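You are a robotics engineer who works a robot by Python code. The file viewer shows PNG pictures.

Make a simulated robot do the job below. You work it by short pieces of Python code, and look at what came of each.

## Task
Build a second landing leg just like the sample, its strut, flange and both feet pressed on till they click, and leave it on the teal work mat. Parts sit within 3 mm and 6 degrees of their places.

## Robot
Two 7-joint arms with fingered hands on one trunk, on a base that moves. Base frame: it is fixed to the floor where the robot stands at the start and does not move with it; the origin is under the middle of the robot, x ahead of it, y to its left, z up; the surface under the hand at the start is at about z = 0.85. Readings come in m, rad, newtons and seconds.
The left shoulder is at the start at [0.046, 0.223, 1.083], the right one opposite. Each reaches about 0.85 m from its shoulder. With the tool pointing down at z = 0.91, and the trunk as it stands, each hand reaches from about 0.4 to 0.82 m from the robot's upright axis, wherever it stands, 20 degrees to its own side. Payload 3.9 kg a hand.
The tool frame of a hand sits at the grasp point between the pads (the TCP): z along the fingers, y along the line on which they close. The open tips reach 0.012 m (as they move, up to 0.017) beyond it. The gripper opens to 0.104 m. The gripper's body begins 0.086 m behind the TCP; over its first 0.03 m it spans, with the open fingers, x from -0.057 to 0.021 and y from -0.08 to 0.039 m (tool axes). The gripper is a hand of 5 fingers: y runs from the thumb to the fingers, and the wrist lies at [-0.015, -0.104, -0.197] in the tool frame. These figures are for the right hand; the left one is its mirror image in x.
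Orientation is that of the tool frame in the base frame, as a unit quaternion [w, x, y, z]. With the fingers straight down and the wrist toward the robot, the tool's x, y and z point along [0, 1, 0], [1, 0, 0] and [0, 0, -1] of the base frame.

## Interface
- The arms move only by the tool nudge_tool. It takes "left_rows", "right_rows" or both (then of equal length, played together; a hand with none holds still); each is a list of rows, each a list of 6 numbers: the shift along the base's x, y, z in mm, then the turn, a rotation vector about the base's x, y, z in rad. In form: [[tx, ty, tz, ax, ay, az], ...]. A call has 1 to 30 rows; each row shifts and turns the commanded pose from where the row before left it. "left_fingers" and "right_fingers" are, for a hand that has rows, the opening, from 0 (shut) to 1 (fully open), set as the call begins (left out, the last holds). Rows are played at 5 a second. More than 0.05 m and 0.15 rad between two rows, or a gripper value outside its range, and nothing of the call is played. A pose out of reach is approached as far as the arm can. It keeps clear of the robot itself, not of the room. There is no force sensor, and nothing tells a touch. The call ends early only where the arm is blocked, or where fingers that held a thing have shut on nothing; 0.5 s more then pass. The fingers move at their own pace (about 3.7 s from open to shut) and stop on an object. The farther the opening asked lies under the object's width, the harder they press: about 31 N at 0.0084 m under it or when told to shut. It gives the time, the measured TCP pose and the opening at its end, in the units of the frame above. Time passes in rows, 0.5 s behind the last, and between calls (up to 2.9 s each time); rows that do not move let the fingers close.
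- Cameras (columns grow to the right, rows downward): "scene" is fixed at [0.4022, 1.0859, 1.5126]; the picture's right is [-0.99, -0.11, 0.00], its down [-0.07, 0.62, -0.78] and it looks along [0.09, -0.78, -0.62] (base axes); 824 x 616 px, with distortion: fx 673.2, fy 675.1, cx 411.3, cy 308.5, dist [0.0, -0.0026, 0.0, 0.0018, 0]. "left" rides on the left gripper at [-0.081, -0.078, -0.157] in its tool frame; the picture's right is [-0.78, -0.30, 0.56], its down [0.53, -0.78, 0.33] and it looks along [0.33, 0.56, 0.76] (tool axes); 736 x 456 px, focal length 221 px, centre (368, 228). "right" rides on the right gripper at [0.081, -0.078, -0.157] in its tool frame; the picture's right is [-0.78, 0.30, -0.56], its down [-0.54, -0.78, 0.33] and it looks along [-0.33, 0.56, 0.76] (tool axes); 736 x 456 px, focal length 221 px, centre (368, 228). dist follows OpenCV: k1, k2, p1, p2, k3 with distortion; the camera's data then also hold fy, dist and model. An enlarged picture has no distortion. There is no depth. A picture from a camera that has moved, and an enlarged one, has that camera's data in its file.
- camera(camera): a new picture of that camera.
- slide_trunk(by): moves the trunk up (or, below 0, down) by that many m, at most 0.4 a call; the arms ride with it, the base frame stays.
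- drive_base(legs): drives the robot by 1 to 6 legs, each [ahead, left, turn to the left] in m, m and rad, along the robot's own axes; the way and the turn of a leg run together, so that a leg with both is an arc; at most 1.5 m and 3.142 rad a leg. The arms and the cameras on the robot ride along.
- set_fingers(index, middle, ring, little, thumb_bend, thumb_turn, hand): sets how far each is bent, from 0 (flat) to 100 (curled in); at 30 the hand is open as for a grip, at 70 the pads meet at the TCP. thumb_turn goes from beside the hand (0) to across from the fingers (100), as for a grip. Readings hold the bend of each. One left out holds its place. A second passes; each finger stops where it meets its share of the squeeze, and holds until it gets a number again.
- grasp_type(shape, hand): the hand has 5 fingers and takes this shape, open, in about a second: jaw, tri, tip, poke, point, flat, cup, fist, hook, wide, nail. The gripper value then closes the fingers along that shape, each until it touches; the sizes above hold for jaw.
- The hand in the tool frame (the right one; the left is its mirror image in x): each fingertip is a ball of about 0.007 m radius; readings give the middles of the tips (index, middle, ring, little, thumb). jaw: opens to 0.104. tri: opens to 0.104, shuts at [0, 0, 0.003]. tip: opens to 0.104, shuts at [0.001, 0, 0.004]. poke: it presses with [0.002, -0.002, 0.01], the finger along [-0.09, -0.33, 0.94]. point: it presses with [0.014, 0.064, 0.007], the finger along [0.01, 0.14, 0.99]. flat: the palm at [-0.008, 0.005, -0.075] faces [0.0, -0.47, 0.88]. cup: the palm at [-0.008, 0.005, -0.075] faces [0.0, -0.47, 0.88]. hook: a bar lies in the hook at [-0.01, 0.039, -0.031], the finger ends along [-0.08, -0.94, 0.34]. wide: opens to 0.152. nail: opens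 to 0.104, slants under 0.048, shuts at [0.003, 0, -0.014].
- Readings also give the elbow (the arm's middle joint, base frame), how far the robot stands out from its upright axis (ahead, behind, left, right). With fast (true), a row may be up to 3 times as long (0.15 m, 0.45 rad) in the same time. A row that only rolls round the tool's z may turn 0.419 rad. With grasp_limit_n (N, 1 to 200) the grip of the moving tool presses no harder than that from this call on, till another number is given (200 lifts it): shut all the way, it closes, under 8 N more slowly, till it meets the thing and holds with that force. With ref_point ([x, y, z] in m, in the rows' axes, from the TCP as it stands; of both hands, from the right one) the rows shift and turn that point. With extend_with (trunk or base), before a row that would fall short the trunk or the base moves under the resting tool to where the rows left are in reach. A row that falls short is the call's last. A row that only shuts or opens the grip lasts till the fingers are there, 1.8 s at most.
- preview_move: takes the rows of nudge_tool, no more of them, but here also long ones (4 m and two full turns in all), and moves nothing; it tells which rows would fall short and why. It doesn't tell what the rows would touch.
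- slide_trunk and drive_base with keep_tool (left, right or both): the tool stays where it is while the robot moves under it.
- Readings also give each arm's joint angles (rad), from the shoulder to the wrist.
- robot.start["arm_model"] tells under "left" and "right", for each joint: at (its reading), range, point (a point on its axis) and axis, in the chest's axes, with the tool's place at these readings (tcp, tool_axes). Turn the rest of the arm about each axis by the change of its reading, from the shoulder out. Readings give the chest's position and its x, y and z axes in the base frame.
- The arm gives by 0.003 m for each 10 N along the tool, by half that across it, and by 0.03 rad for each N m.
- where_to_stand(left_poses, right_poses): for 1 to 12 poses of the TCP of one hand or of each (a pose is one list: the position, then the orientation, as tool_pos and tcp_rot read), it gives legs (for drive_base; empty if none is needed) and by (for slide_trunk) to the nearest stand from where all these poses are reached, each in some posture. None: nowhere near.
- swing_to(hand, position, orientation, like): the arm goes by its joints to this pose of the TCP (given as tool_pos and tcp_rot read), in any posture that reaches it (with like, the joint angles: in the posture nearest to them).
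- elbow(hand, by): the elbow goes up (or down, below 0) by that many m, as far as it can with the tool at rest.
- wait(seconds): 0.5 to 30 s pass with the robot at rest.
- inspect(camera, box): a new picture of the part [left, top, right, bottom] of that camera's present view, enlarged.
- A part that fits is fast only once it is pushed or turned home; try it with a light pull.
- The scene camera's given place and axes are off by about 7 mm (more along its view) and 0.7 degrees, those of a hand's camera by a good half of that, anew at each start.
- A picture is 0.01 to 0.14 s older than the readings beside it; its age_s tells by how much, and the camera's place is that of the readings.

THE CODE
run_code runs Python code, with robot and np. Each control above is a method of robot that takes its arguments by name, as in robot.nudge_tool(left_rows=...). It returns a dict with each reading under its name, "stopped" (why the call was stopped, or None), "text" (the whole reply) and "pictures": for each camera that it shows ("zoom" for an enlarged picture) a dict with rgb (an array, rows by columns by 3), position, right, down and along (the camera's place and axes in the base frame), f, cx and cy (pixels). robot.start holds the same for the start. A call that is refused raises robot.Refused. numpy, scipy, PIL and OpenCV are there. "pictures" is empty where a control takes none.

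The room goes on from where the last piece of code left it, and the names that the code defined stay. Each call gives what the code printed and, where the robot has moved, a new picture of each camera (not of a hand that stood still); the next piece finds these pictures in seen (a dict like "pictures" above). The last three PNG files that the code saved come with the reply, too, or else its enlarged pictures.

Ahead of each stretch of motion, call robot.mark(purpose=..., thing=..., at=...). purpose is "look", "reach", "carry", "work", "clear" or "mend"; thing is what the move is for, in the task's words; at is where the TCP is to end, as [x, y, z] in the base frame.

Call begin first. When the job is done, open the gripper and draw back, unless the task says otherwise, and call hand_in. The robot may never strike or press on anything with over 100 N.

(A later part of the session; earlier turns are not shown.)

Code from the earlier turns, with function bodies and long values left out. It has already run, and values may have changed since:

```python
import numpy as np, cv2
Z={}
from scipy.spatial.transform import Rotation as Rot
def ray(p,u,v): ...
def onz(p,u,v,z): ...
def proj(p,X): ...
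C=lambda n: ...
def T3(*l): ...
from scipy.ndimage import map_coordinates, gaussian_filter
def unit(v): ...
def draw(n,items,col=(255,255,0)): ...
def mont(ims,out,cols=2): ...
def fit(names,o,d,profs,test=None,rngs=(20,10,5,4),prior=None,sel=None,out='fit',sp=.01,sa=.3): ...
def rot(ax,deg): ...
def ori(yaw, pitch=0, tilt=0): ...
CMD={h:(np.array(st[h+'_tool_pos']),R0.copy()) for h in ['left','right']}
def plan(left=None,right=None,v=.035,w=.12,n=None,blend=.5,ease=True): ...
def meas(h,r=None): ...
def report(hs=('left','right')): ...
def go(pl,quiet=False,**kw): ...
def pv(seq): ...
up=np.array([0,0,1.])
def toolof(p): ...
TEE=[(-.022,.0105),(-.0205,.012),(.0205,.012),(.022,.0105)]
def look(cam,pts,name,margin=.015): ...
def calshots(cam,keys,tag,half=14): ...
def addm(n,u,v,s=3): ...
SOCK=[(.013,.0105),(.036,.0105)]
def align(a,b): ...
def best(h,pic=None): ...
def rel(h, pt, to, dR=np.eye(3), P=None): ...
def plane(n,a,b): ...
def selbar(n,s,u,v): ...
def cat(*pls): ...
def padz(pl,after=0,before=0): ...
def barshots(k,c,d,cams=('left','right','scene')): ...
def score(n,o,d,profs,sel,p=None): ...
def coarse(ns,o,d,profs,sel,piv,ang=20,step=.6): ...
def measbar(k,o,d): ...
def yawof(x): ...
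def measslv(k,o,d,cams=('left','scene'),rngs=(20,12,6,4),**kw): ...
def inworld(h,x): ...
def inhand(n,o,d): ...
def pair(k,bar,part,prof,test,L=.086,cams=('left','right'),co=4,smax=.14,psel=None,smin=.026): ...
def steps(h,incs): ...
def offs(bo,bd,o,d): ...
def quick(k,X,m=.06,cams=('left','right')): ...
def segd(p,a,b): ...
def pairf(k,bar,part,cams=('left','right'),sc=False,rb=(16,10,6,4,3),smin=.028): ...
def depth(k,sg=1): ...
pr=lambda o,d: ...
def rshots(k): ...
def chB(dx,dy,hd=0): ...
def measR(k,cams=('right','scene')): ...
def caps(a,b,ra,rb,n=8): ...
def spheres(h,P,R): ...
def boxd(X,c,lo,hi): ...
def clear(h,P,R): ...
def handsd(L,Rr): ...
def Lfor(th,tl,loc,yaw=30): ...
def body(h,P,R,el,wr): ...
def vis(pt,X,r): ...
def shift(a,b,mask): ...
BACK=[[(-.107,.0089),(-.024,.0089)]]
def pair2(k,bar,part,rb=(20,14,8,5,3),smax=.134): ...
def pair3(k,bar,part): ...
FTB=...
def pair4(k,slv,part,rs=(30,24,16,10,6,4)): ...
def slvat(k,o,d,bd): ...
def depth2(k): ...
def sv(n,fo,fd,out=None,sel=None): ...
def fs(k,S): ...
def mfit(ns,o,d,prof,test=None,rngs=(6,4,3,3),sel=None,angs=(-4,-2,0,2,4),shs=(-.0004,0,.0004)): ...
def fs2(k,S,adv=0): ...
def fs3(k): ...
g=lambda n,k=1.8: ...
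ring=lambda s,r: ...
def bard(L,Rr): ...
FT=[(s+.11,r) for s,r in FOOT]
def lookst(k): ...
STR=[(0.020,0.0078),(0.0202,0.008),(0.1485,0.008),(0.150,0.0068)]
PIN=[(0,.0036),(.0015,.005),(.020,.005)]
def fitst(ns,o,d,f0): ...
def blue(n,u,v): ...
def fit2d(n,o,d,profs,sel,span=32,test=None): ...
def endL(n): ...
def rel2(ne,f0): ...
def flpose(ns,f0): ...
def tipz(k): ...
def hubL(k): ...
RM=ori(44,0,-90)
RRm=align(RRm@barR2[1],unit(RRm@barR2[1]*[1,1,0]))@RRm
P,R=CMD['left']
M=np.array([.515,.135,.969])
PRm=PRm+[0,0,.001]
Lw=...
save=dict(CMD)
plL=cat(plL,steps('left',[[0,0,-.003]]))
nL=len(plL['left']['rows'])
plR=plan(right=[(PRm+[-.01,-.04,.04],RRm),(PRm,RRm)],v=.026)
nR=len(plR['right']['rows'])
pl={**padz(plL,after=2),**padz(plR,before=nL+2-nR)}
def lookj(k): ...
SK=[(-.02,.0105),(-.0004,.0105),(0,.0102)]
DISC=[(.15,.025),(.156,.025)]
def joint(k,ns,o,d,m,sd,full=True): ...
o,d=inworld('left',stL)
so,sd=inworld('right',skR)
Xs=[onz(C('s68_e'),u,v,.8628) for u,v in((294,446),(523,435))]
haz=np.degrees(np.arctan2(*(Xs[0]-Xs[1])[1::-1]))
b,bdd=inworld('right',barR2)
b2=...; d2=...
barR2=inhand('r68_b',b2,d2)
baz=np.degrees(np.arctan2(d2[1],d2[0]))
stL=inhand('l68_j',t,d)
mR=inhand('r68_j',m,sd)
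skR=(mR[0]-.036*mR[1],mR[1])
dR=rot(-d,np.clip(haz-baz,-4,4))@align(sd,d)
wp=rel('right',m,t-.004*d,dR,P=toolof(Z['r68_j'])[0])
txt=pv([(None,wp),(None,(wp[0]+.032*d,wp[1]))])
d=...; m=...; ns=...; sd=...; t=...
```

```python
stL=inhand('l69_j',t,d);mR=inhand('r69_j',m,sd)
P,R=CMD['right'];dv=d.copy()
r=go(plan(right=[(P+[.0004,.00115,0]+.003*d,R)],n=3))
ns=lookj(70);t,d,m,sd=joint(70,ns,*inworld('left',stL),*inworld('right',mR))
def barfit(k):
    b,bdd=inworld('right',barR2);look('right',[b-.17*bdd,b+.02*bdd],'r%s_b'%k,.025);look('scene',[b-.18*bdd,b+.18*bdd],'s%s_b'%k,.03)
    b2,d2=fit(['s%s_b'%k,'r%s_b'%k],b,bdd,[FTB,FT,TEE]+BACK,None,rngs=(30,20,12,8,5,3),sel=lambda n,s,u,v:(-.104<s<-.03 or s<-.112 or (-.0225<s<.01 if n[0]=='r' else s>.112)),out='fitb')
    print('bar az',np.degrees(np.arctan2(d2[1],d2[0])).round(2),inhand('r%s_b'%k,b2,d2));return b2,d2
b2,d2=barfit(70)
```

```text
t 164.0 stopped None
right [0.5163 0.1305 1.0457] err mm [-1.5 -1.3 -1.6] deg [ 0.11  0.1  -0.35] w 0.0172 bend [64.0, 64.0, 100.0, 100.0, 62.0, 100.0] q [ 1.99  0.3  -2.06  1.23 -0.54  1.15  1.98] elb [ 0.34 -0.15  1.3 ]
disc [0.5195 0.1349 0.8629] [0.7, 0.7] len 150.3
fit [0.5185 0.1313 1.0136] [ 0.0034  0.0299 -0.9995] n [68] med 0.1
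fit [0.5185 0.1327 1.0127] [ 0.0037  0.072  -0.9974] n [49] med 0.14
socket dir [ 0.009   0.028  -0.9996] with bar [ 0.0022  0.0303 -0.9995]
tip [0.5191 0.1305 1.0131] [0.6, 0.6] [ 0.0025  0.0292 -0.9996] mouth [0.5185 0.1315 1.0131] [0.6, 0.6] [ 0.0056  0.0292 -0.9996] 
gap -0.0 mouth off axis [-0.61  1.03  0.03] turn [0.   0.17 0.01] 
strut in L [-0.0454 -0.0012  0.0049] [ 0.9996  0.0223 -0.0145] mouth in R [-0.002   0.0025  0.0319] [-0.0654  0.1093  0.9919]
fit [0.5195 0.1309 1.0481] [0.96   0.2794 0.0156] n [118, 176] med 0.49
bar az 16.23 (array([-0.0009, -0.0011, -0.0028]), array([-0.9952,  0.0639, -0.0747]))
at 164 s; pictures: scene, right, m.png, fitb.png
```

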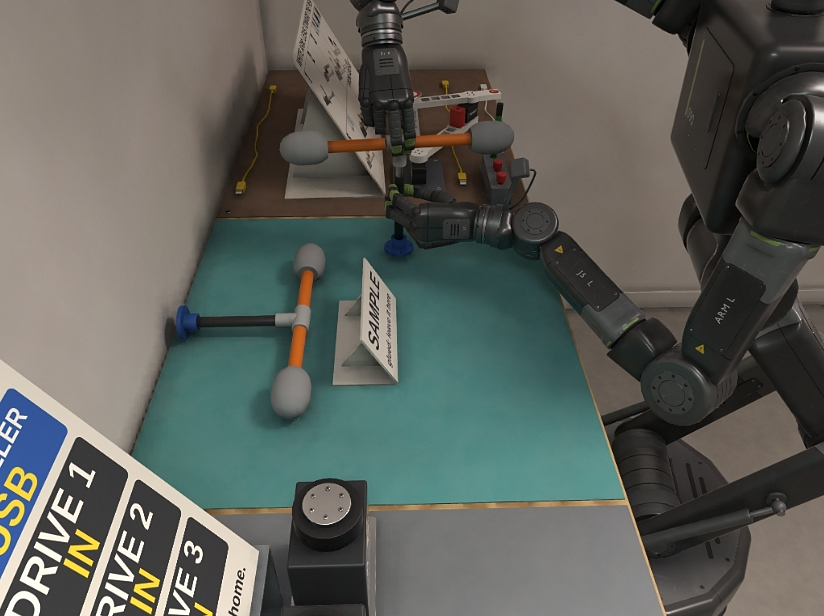

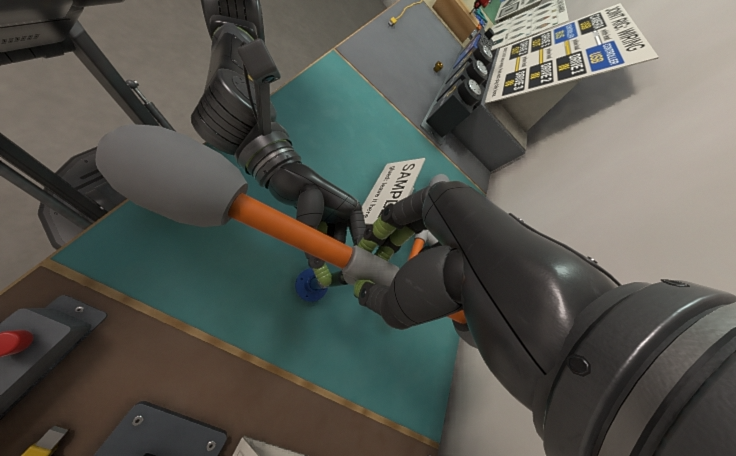

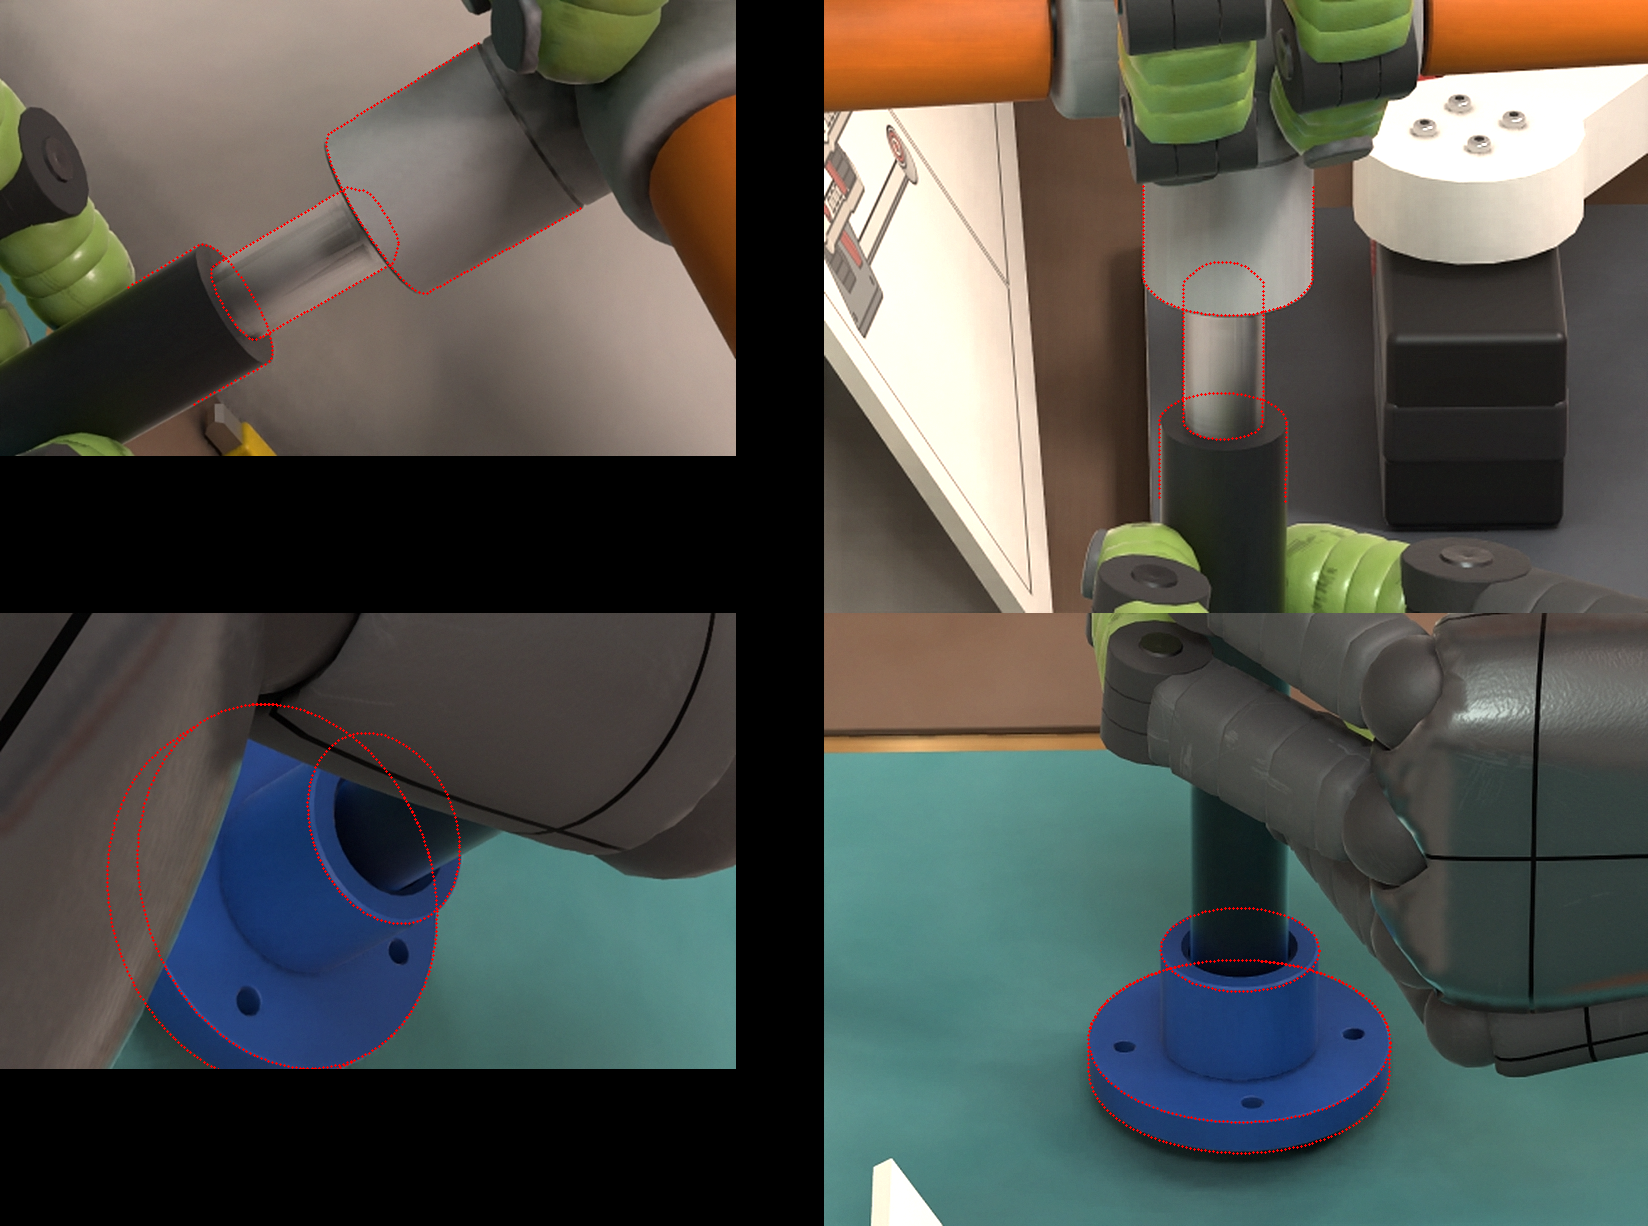

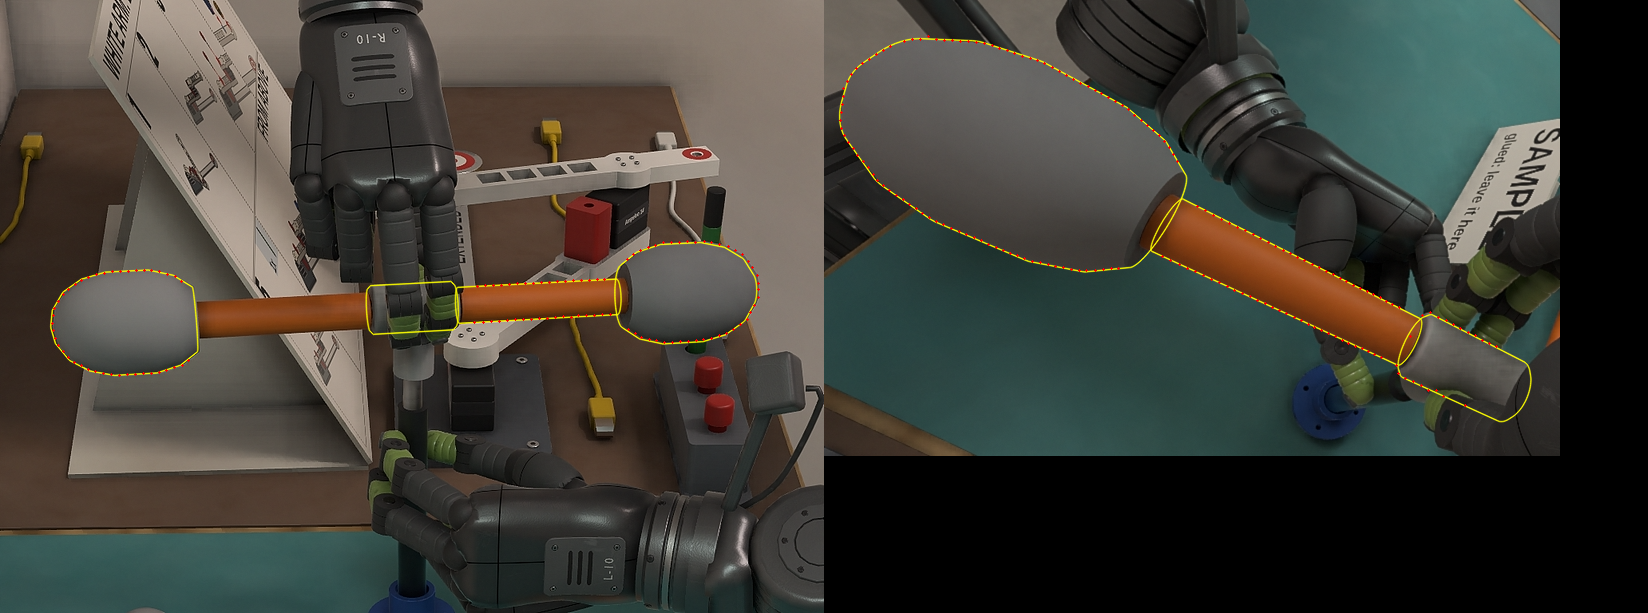

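```python
stL=inhand('l70_j',t,d);mR=inhand('r70_j',m,sd);barR2=inhand('r70_b',b2,d2);dv=d.copy()
robot.mark(purpose='work',thing='strut into crossbar',at=(meas('right')[0]+.021*dv).tolist())
r=go(steps('right',[np.array([.0004,-.0005,0])+.0008*dv,.0017*dv,.0025*dv,.002*dv]))
report(['left'])
ns=lookj(71);t,d,m,sd=joint(71,ns,*inworld('left',stL),*inworld('right',mR))
b2,d2=barfit(71)
```

```text
t 165.3 stopped None
right [0.5187 0.1291 1.0411] err mm [ 0.5 -2.4  0.8] deg [ 0.11  0.1  -0.35] w 0.0172 bend [64.0, 64.0, 100.0, 100.0, 62.0, 100.0] q [ 1.98  0.31 -2.06  1.23 -0.55  1.14  1.98] elb [ 0.34 -0.15  1.29]
t 165.3 stopped None
left [0.5168 0.1344 0.9667] err mm [ 1.8 -0.6 -2.3] deg [ 0.32  0.13 -0.21] w 0.0119 bend [67.0, 66.0, 100.0, 100.0, 66.0, 100.0] q [ 0.16  0.13 -0.73  1.92 -0.92 -0.71  2.57] elb [0.1  0.41 0.87]
disc [0.5208 0.135  0.8629] [0.7, 0.7] len 150.3
fit [0.5197 0.1296 1.0065] [ 0.0059  0.0425 -0.9991] n [72] med 0.4
fit [0.5187 0.1311 1.0056] [ 0.0083  0.0698 -0.9975] n [51] med 0.15
socket dir [ 0.0117  0.0404 -0.9991] with bar [ 0.0066  0.0423 -0.9991]
tip [0.5188 0.1302 1.0131] [0.6, 0.6] [ 0.013   0.0316 -0.9994] mouth [0.5188 0.1302 1.0062] [0.7, 0.7] [ 0.0092  0.0414 -0.9991] 
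gap -6.9 mouth off axis [-0.1  -0.24 -0.01] turn [-0.56 -0.22 -0.01] 
strut in L [-0.0453 -0.0015  0.0048] [ 0.9995  0.0312 -0.0086] mouth in R [-0.0018  0.0026  0.0321] [-0.0714  0.1194  0.9903]
fit [0.5197 0.1296 1.0412] [0.9617 0.2735 0.0192] n [119, 175] med 0.47
bar az 15.88 (array([-0.0007, -0.001 , -0.0027]), array([-0.9953,  0.0582, -0.0778]))
at 165 s; pictures: scene, right, m.png, fitb.png
```

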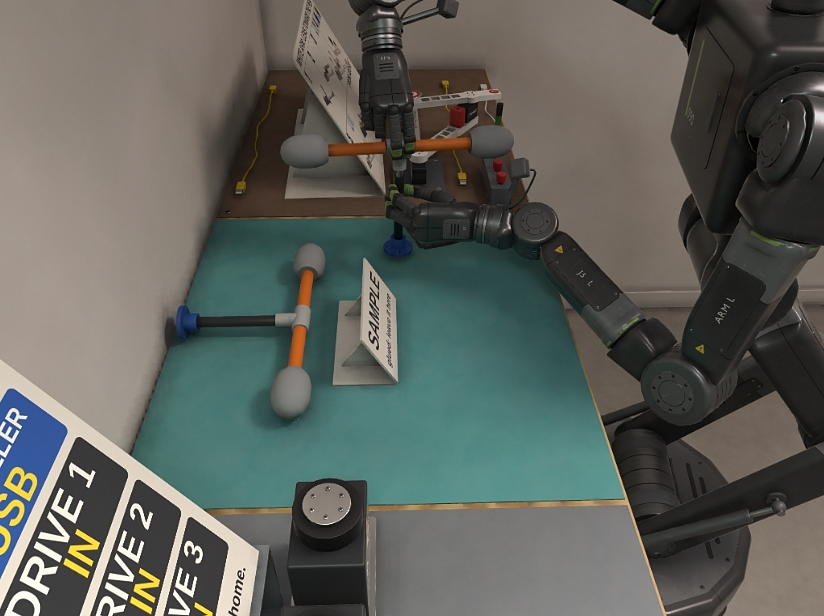

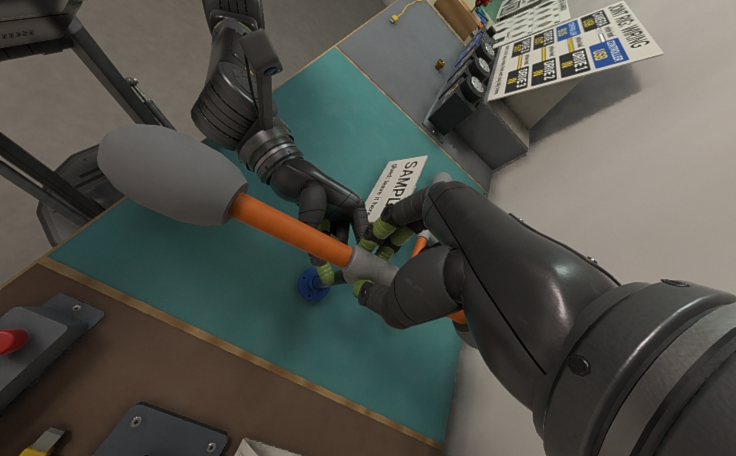

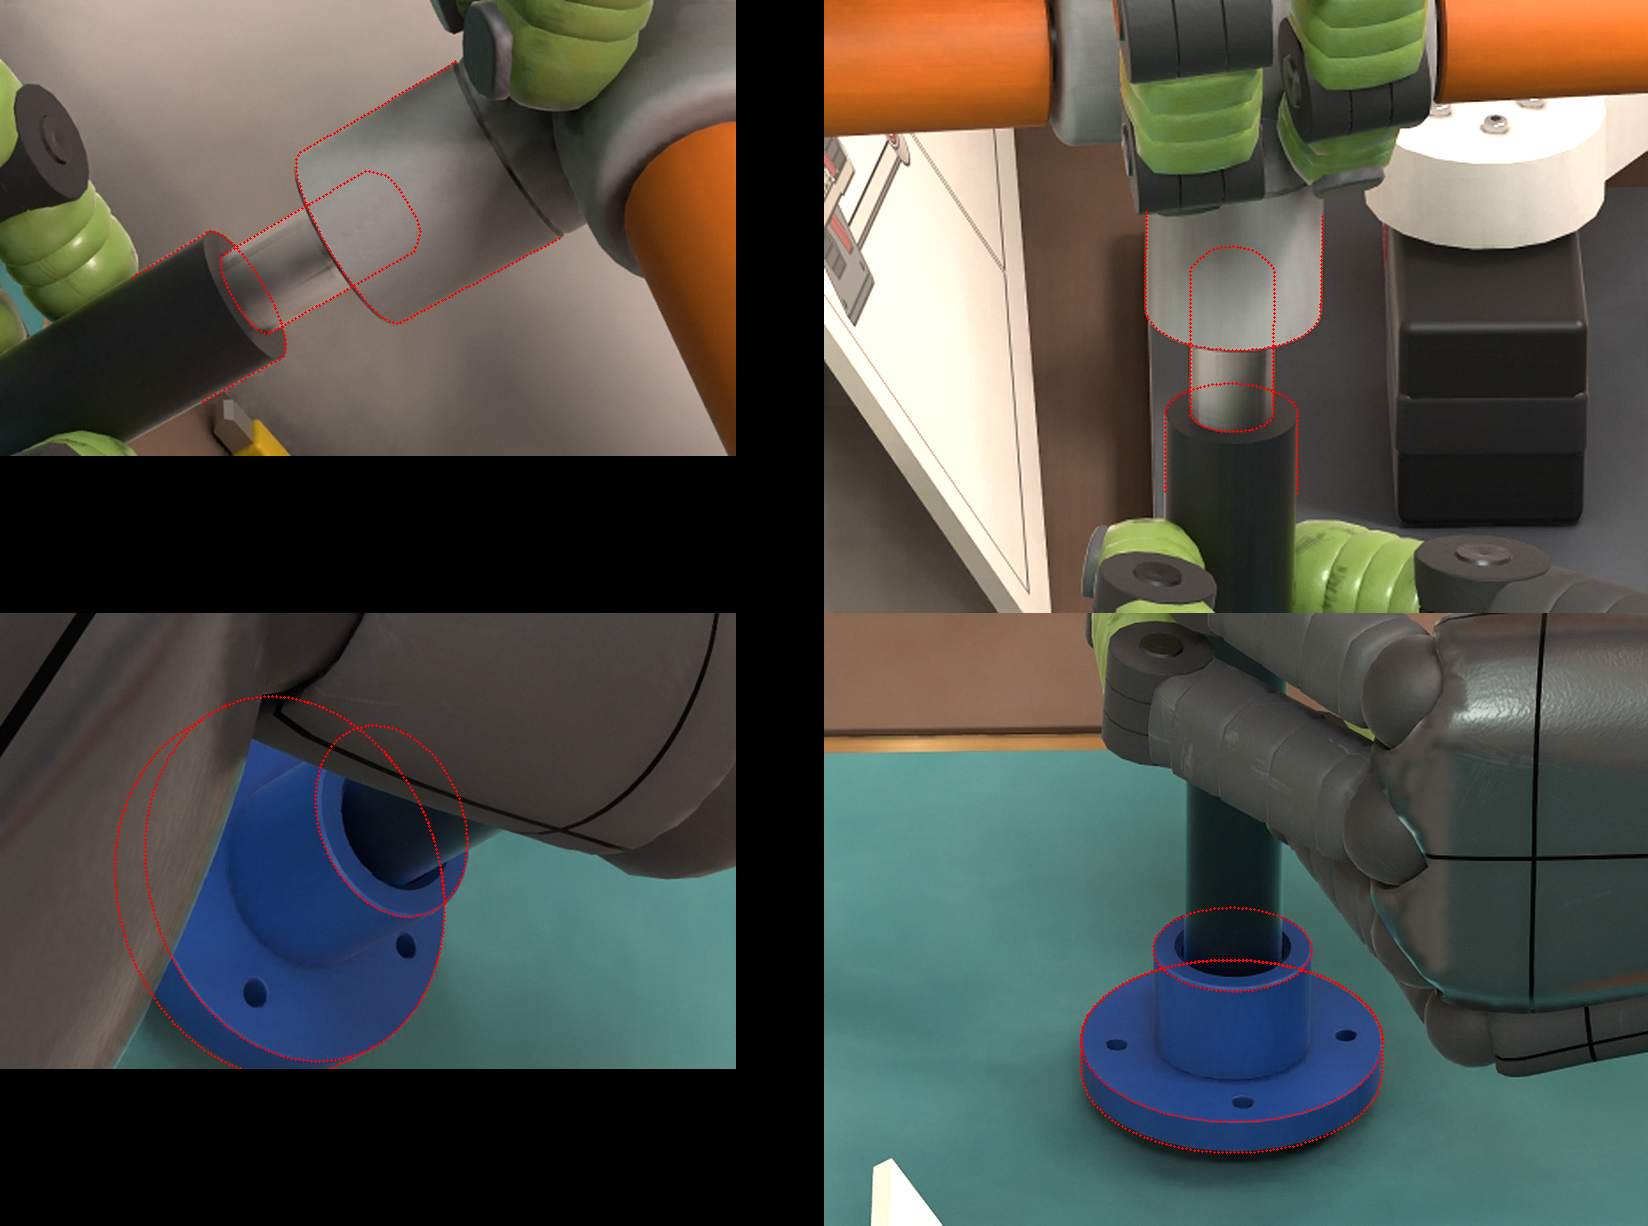

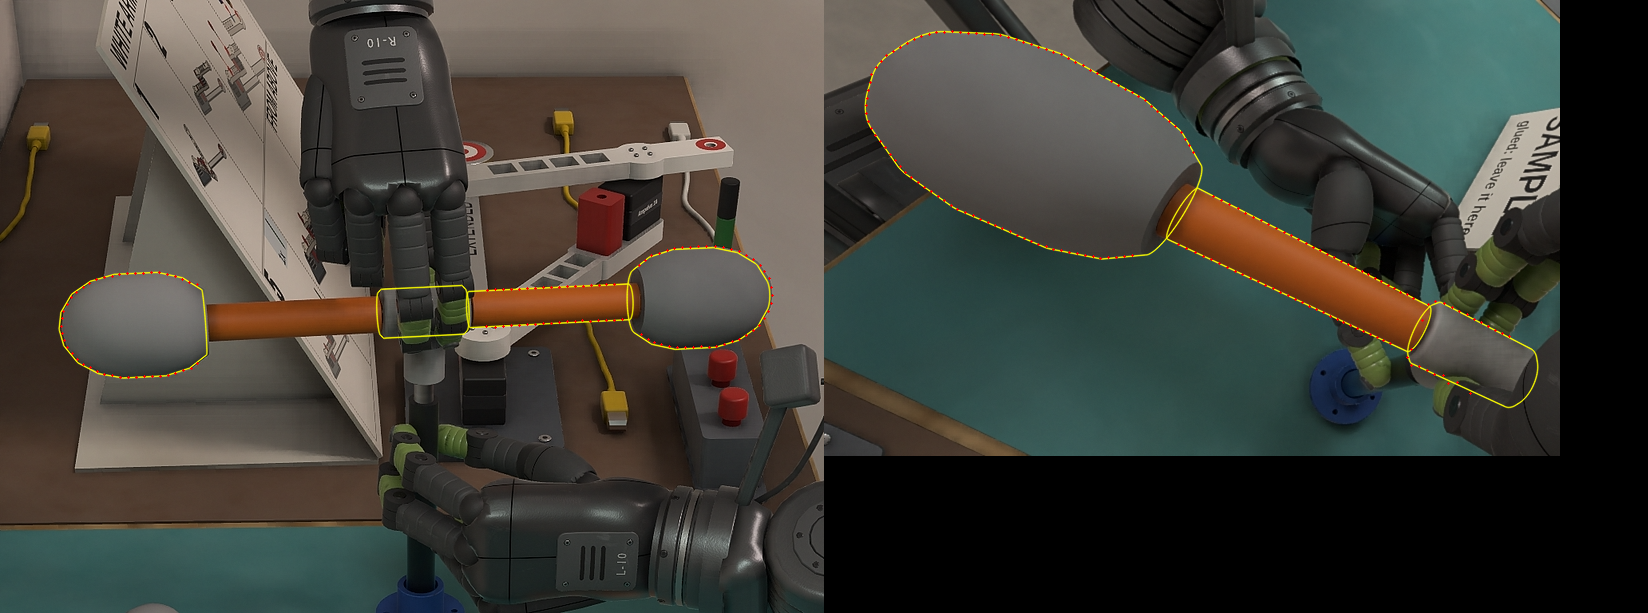

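```python
def holesaz(n,z):
    p=C(n);im=gaussian_filter(p['rgb'][...,2].astype(float),2.0);o,d=inworld('left',stL);c=o+.15*d
    a=fit2d(n,c,d,[[(s-.15,r) for s,r in pr] for pr in (DISC,ring(.15,.025),ring(.1325,.013))],lambda n,s,u,v:True,span=30)
    best=[]
    for az in np.arange(0,25,.25):
        pts=[c+align(-up,d)@(.019*np.array([np.cos(x),np.sin(x),0])) for x in np.radians([az,az+90,az+180])];U=proj(p,np.array(pts))+a[2]
        best.append((sum(map_coordinates(im,[U[:,1]+dv_,U[:,0]+du],order=1).sum() for du in(-6,-3,0,3,6) for dv_ in(-2,0,2)),az))
    return min(best)[1]
stL=inhand('l71_j',t,d);mR=inhand('r71_j',m,sd);barR2=inhand('r71_b',b2,d2);dv=unit(d+sd)
print('holes',holesaz('s71_e',0))
wp=rel('right',m,m+.0095*dv+[.0003,.0002,0],rot(-dv,-4.5),P=toolof(Z['r71_j'])[0])
r=go(plan(right=[wp],n=5));report(['left'])
ns=lookj(72);t,d,m,sd=joint(72,ns,*inworld('left',stL),*inworld('right',mR))
b2,d2=barfit(72);print('holes',holesaz('s72_e',0))
```

```text
holes 13.0
t 166.7 stopped None
right [0.5178 0.1305 1.0309] err mm [-0.9 -1.5  0.1] deg [ 0.05  0.32 -0.13] w 0.0173 bend [64.0, 64.0, 100.0, 100.0, 62.0, 100.0] q [ 1.98  0.32 -2.09  1.27 -0.55  1.07  2.04] elb [ 0.33 -0.15  1.3 ]
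t 166.7 stopped None
left [0.5168 0.1344 0.9667] err mm [ 1.8 -0.6 -2.3] deg [ 0.32  0.13 -0.21] w 0.012 bend [67.0, 66.0, 100.0, 100.0, 65.0, 100.0] q [ 0.16  0.13 -0.73  1.92 -0.92 -0.71  2.57] elb [0.1  0.41 0.87]
disc [0.5211 0.1349 0.8629] [0.7, 0.7] len 149.6
fit [0.5195 0.1301 0.9969] [-0.0071  0.0409 -0.9991] n [76] med 0.14
fit [0.5181 0.1339 0.9974] [ 0.0112  0.0542 -0.9985] n [60] med 0.17
socket dir [ 0.0136  0.0336 -0.9993] with bar [ 0.0079  0.0356 -0.9993]
tip [0.5184 0.1298 1.0124] [0.4, 0.4] [ 0.0182  0.0337 -0.9993] mouth [0.5185 0.1307 0.9967] [0.8, 0.8] [ 0.0108  0.0346 -0.9993] 
gap -15.7 mouth off axis [-0.22  0.39  0.01] turn [-0.05 -0.43 -0.02] 
strut in L [-0.0447 -0.002   0.0048] [ 0.9993  0.0363 -0.0065] mouth in R [-0.0012  0.0026  0.0333] [-0.0733  0.1107  0.9911]
fit [0.5193 0.1303 1.0319] [0.9832 0.1817 0.0174] n [119, 173] med 0.38
bar az 10.47 (array([ 0.0001, -0.0007, -0.0018]), array([-0.9963,  0.0347, -0.078 ]))
holes 12.5
at 167 s; pictures: scene, right, m.png, fitb.png
```

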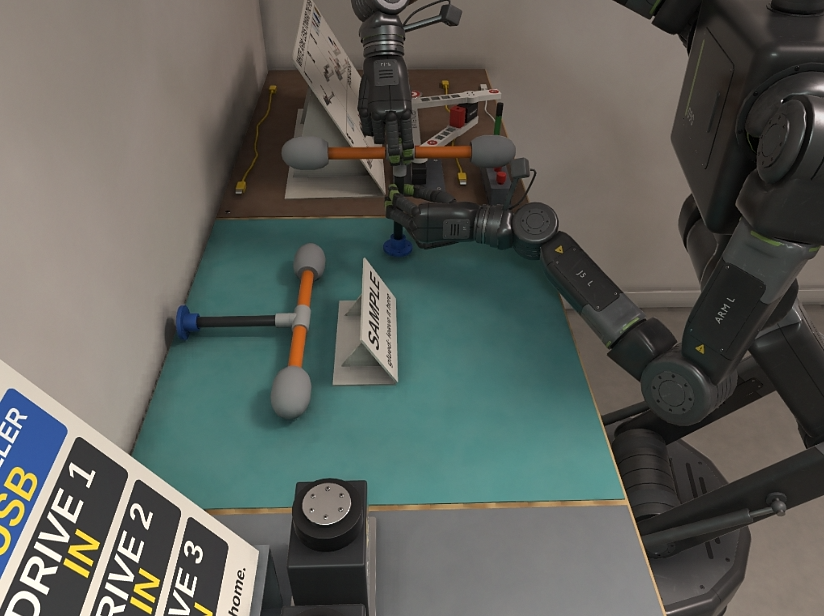

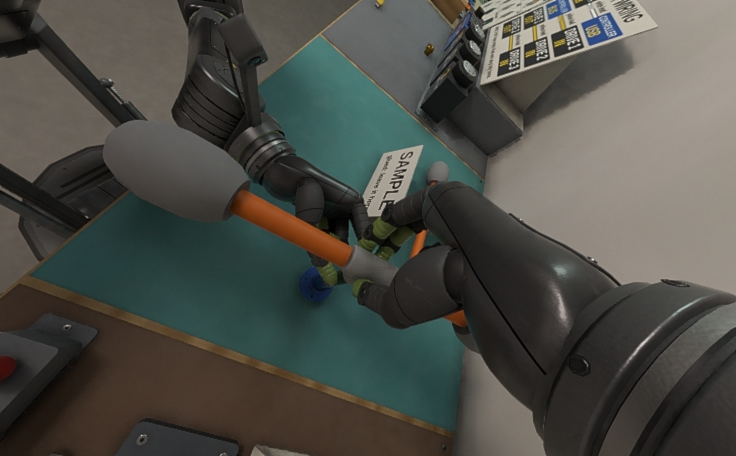

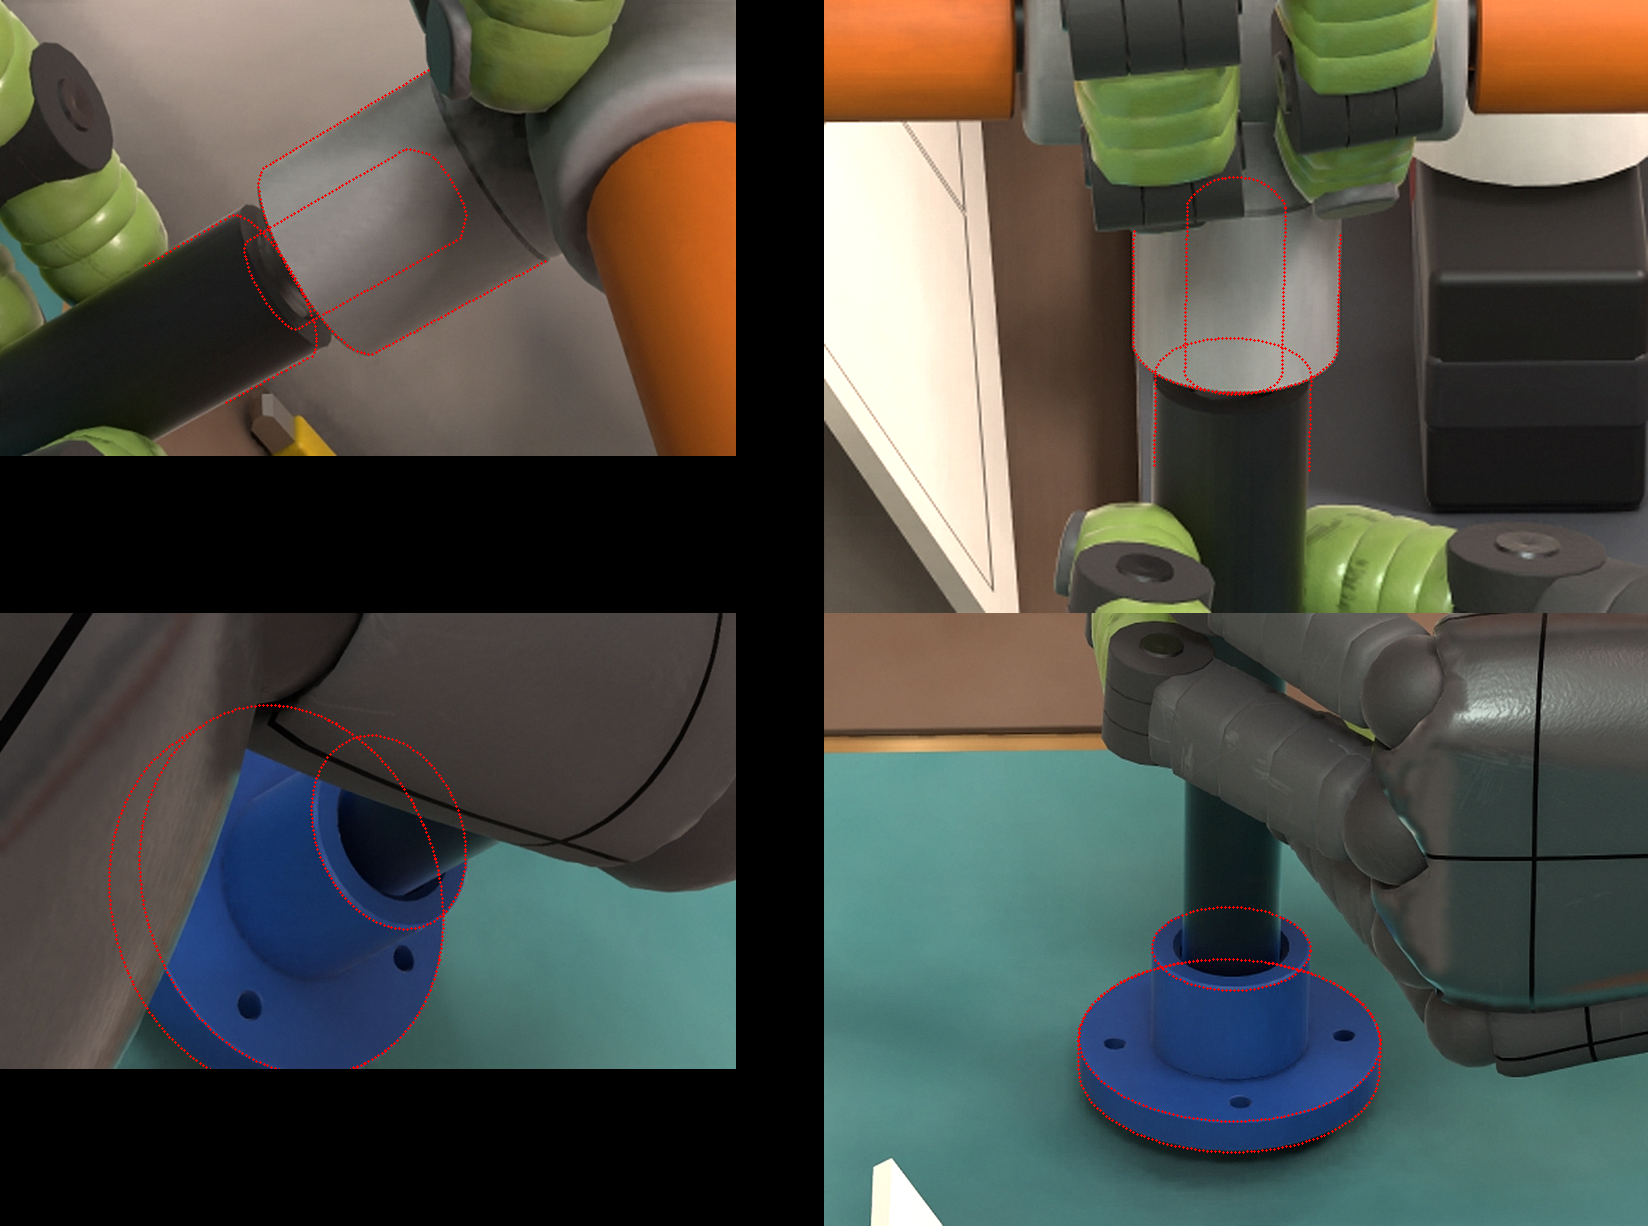

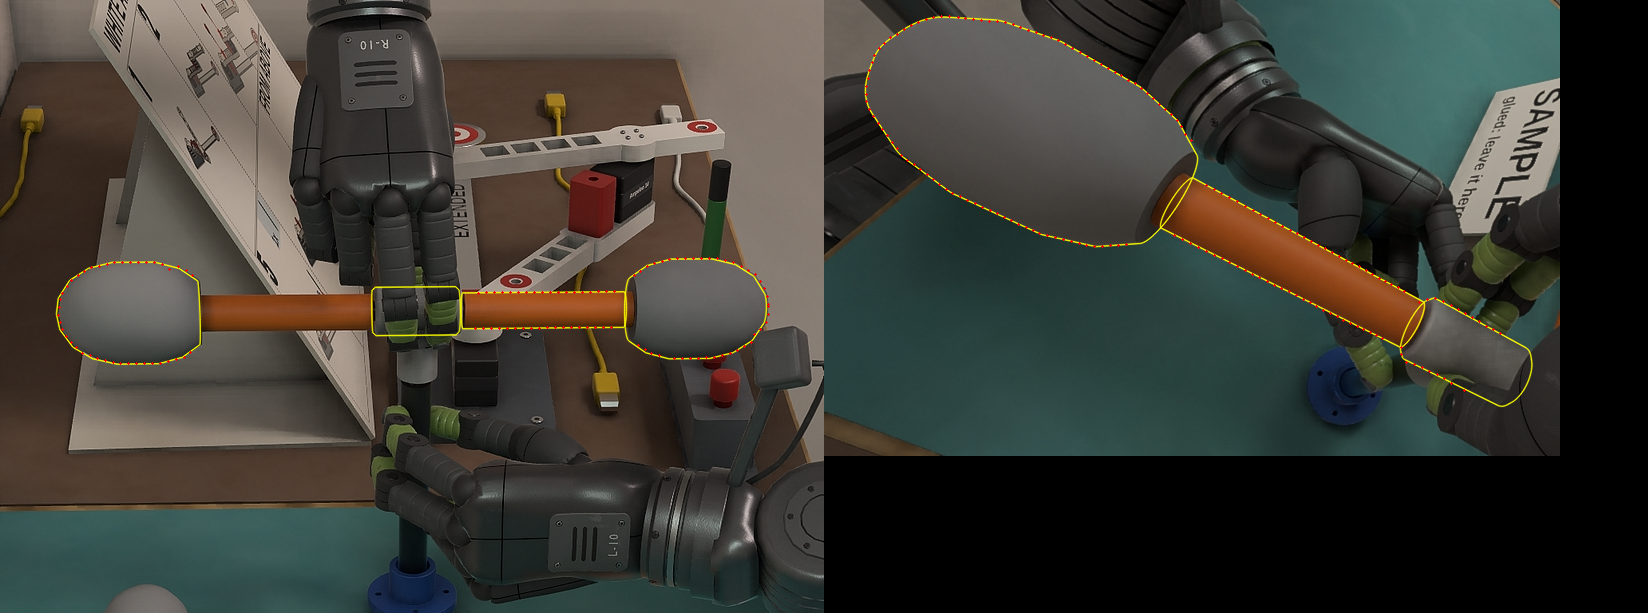

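```python
dv=unit(d+sd);mR=inhand('r72_j',m,sd);barR2=inhand('r72_b',b2,d2);stL=(np.array([-.0453,-.0019,.0048]),inhand('l72_j',t,d)[1])
P0R=CMD['right'][0].copy()
r=go(steps('right',[x*dv for x in (.0015,.0025,.0028,.0025,.002,.0015,.0008,0)]));report(['left'])
def state(k):
    ns=lookj(k);o,d=inworld('left',stL);m,sd=inworld('right',mR)
    look('left',[o+.12*d,o+.156*d],'l%s_e'%k,.03);look('scene',[o+.1*d,o+.156*d],'s%s_e'%k,.03);ne=['l%s_e'%k,'s%s_e'%k]
    F=[fit2d(n,o+.15*d,d,[[(s-.15,r) for s,r in pr] for pr in (DISC,ring(.15,.025),ring(.1325,.013))],lambda n,s,u,v:True,span=40) for n in ne];f,fe=T3(*[a[0] for a in F])
    B=[fit2d(n,m,sd,[SK],lambda n,s,u,v:s>-.0195 and (n[0]=='l' or s>-.013),span=36) for n in ns[:2]];m,me=T3(*[a[0] for a in B]);ims=[]
    for n,a in zip(ns[:2]+ne,B+F):
        im=g(n,1.8).copy()
        for q in a[1][::2]: cv2.circle(im,(int(round(q[0])),int(round(q[1]))),1,(255,0,0),-1)
        ims.append(im)
    mont(ims,'m');d=unit(f-m)
    print('mouth',m,me,'disc',f,fe,'mouth-disc %.1f'%(1000*np.linalg.norm(f-m)),'mouth in L',*inhand(ns[0],m,d),'in R',*inhand(ns[2],m,d));return m,f
m,f=state(73)
```

```text
t 168.6 stopped None
right [0.5187 0.1303 1.0235] err mm [-0.2 -2.2  6.3] deg [ 0.18  0.1  -0.24] w 0.0172 bend [65.0, 65.0, 100.0, 100.0, 62.0, 100.0] q [ 1.98  0.31 -2.11  1.28 -0.54  1.05  2.02] elb [ 0.33 -0.15  1.3 ]
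t 168.6 stopped None
left [0.5174 0.1348 0.9645] err mm [ 2.4 -0.2 -4.5] deg [ 0.52  0.4  -0.13] w 0.0119 bend [67.0, 66.0, 100.0, 100.0, 65.0, 100.0] q [ 0.16  0.13 -0.73  1.92 -0.92 -0.71  2.57] elb [0.1  0.41 0.87]
mouth [0.5189 0.132  0.9892] [0.0, 0.0] disc [0.52   0.1367 0.8586] [0.2, 0.2] mouth-disc 130.7 mouth in L [-0.0244 -0.0001  0.006 ] [ 0.9994  0.0311 -0.0122] in R [-0.001   0.0028  0.0305] [-0.0684  0.1137  0.9912]
at 169 s; pictures: scene, right, m.png
```

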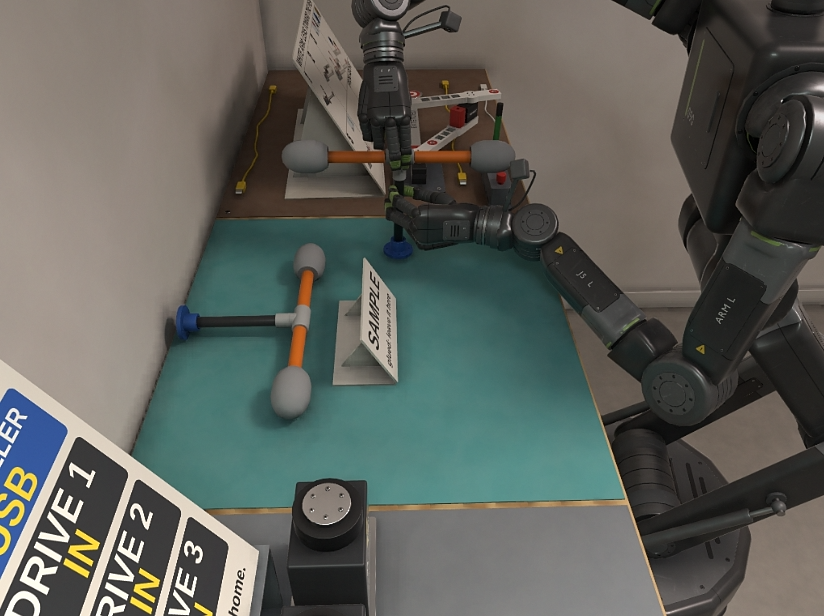

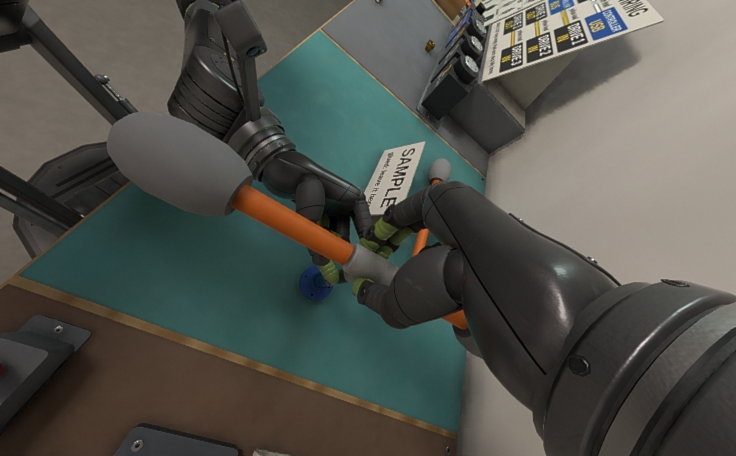

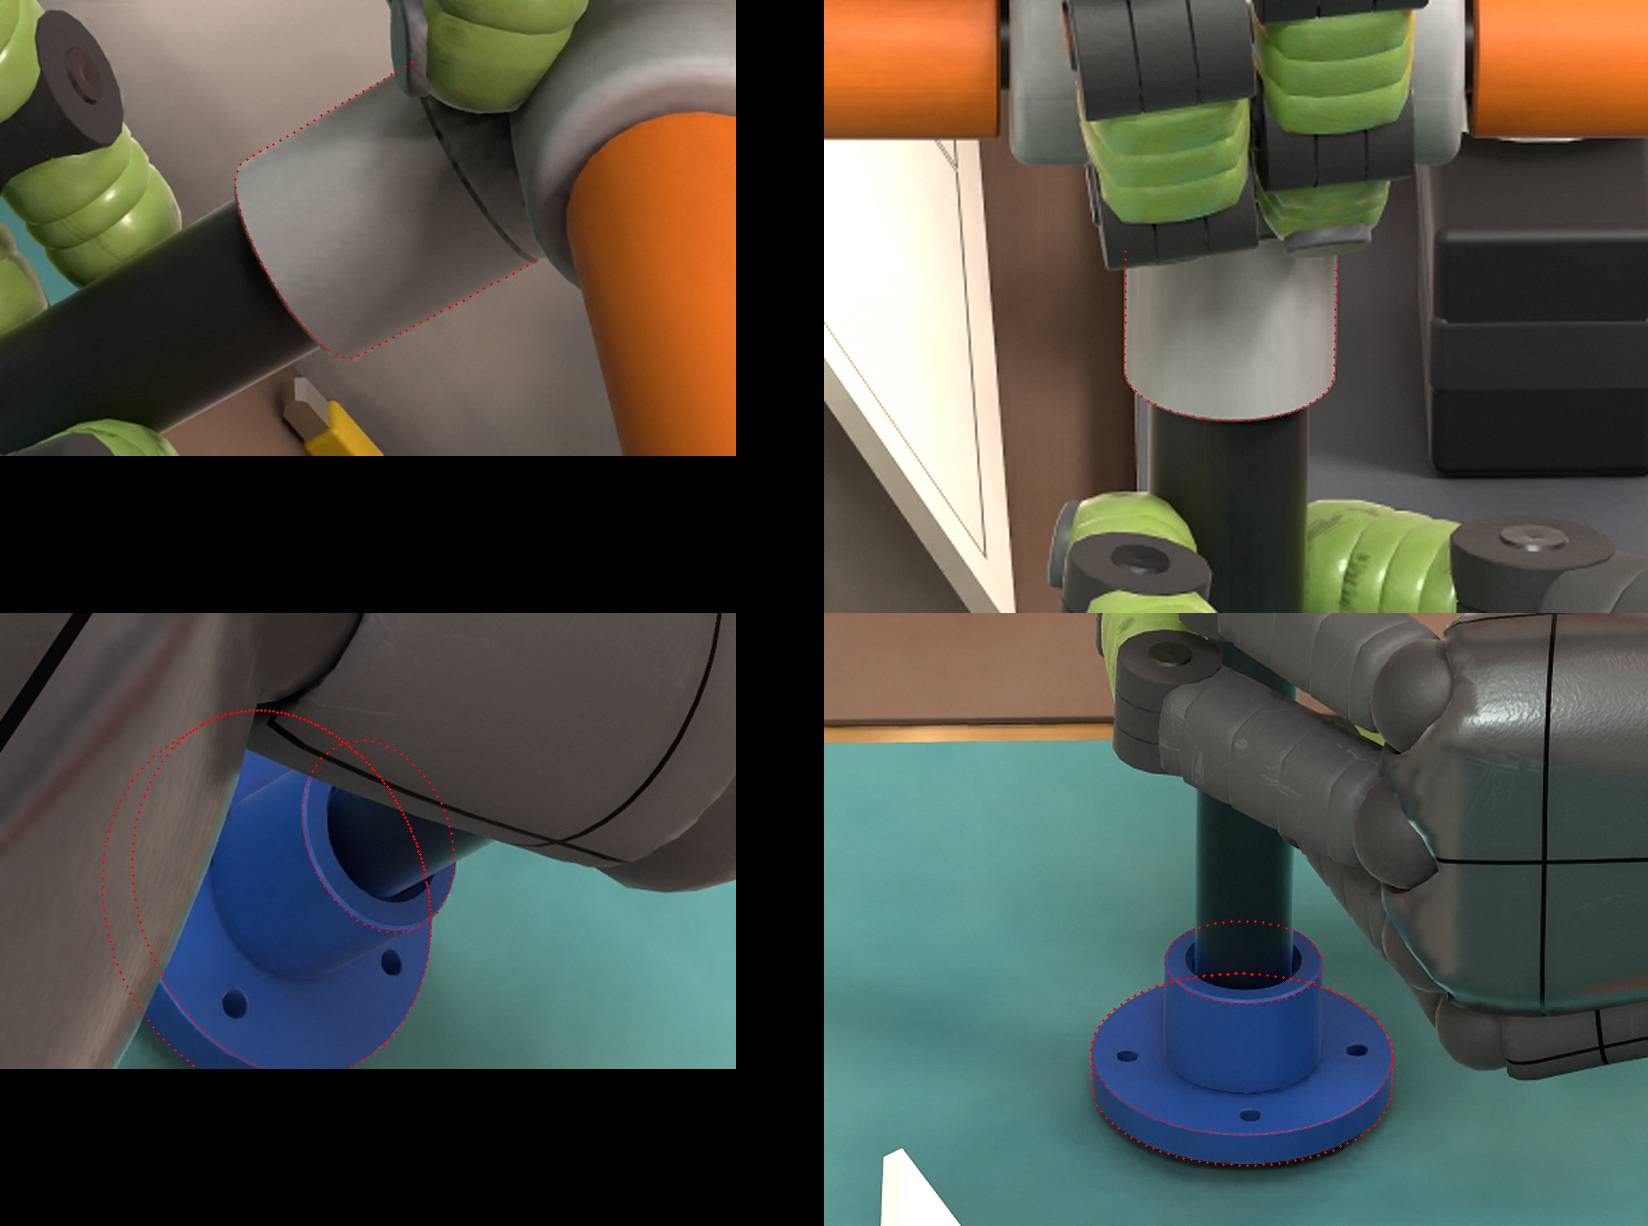

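```python
robot.mark(purpose='work',thing='strut into crossbar',at=(CMD['right'][0]-.0155*dv).tolist())
r=go(steps('right',[x*dv for x in (.0012,.0008,0,-.003,-.005,-.0045,-.003,-.002)]));report(['left'])
m,f=state(74)
```

```text
t 170.5 stopped None
right [0.5176 0.1303 1.0313] err mm [-1.  -1.6 -1.4] deg [-0.17  0.07 -0.23] w 0.0174 bend [65.0, 64.0, 100.0, 100.0, 62.0, 100.0] q [ 2.    0.31 -2.1   1.27 -0.53  1.06  2.03] elb [ 0.33 -0.15  1.3 ]
t 170.5 stopped None
left [0.5163 0.135  0.971 ] err mm [1.3 0.  2. ] deg [ 0.19 -0.17 -0.21] w 0.0109 bend [66.0, 66.0, 100.0, 100.0, 66.0, 100.0] q [ 0.16  0.13 -0.73  1.93 -0.92 -0.71  2.57] elb [0.09 0.41 0.87]
mouth [0.5187 0.1313 0.9973] [0.5, 0.5] disc [0.5202 0.1346 0.8671] [0.4, 0.4] mouth-disc 130.3 mouth in L [-0.0266 -0.0004  0.0051] [ 0.9997  0.0214 -0.0094] in R [-0.0012  0.0041  0.0312] [-0.0728  0.107   0.9916]
at 171 s; pictures: scene, right, left, m.png
```

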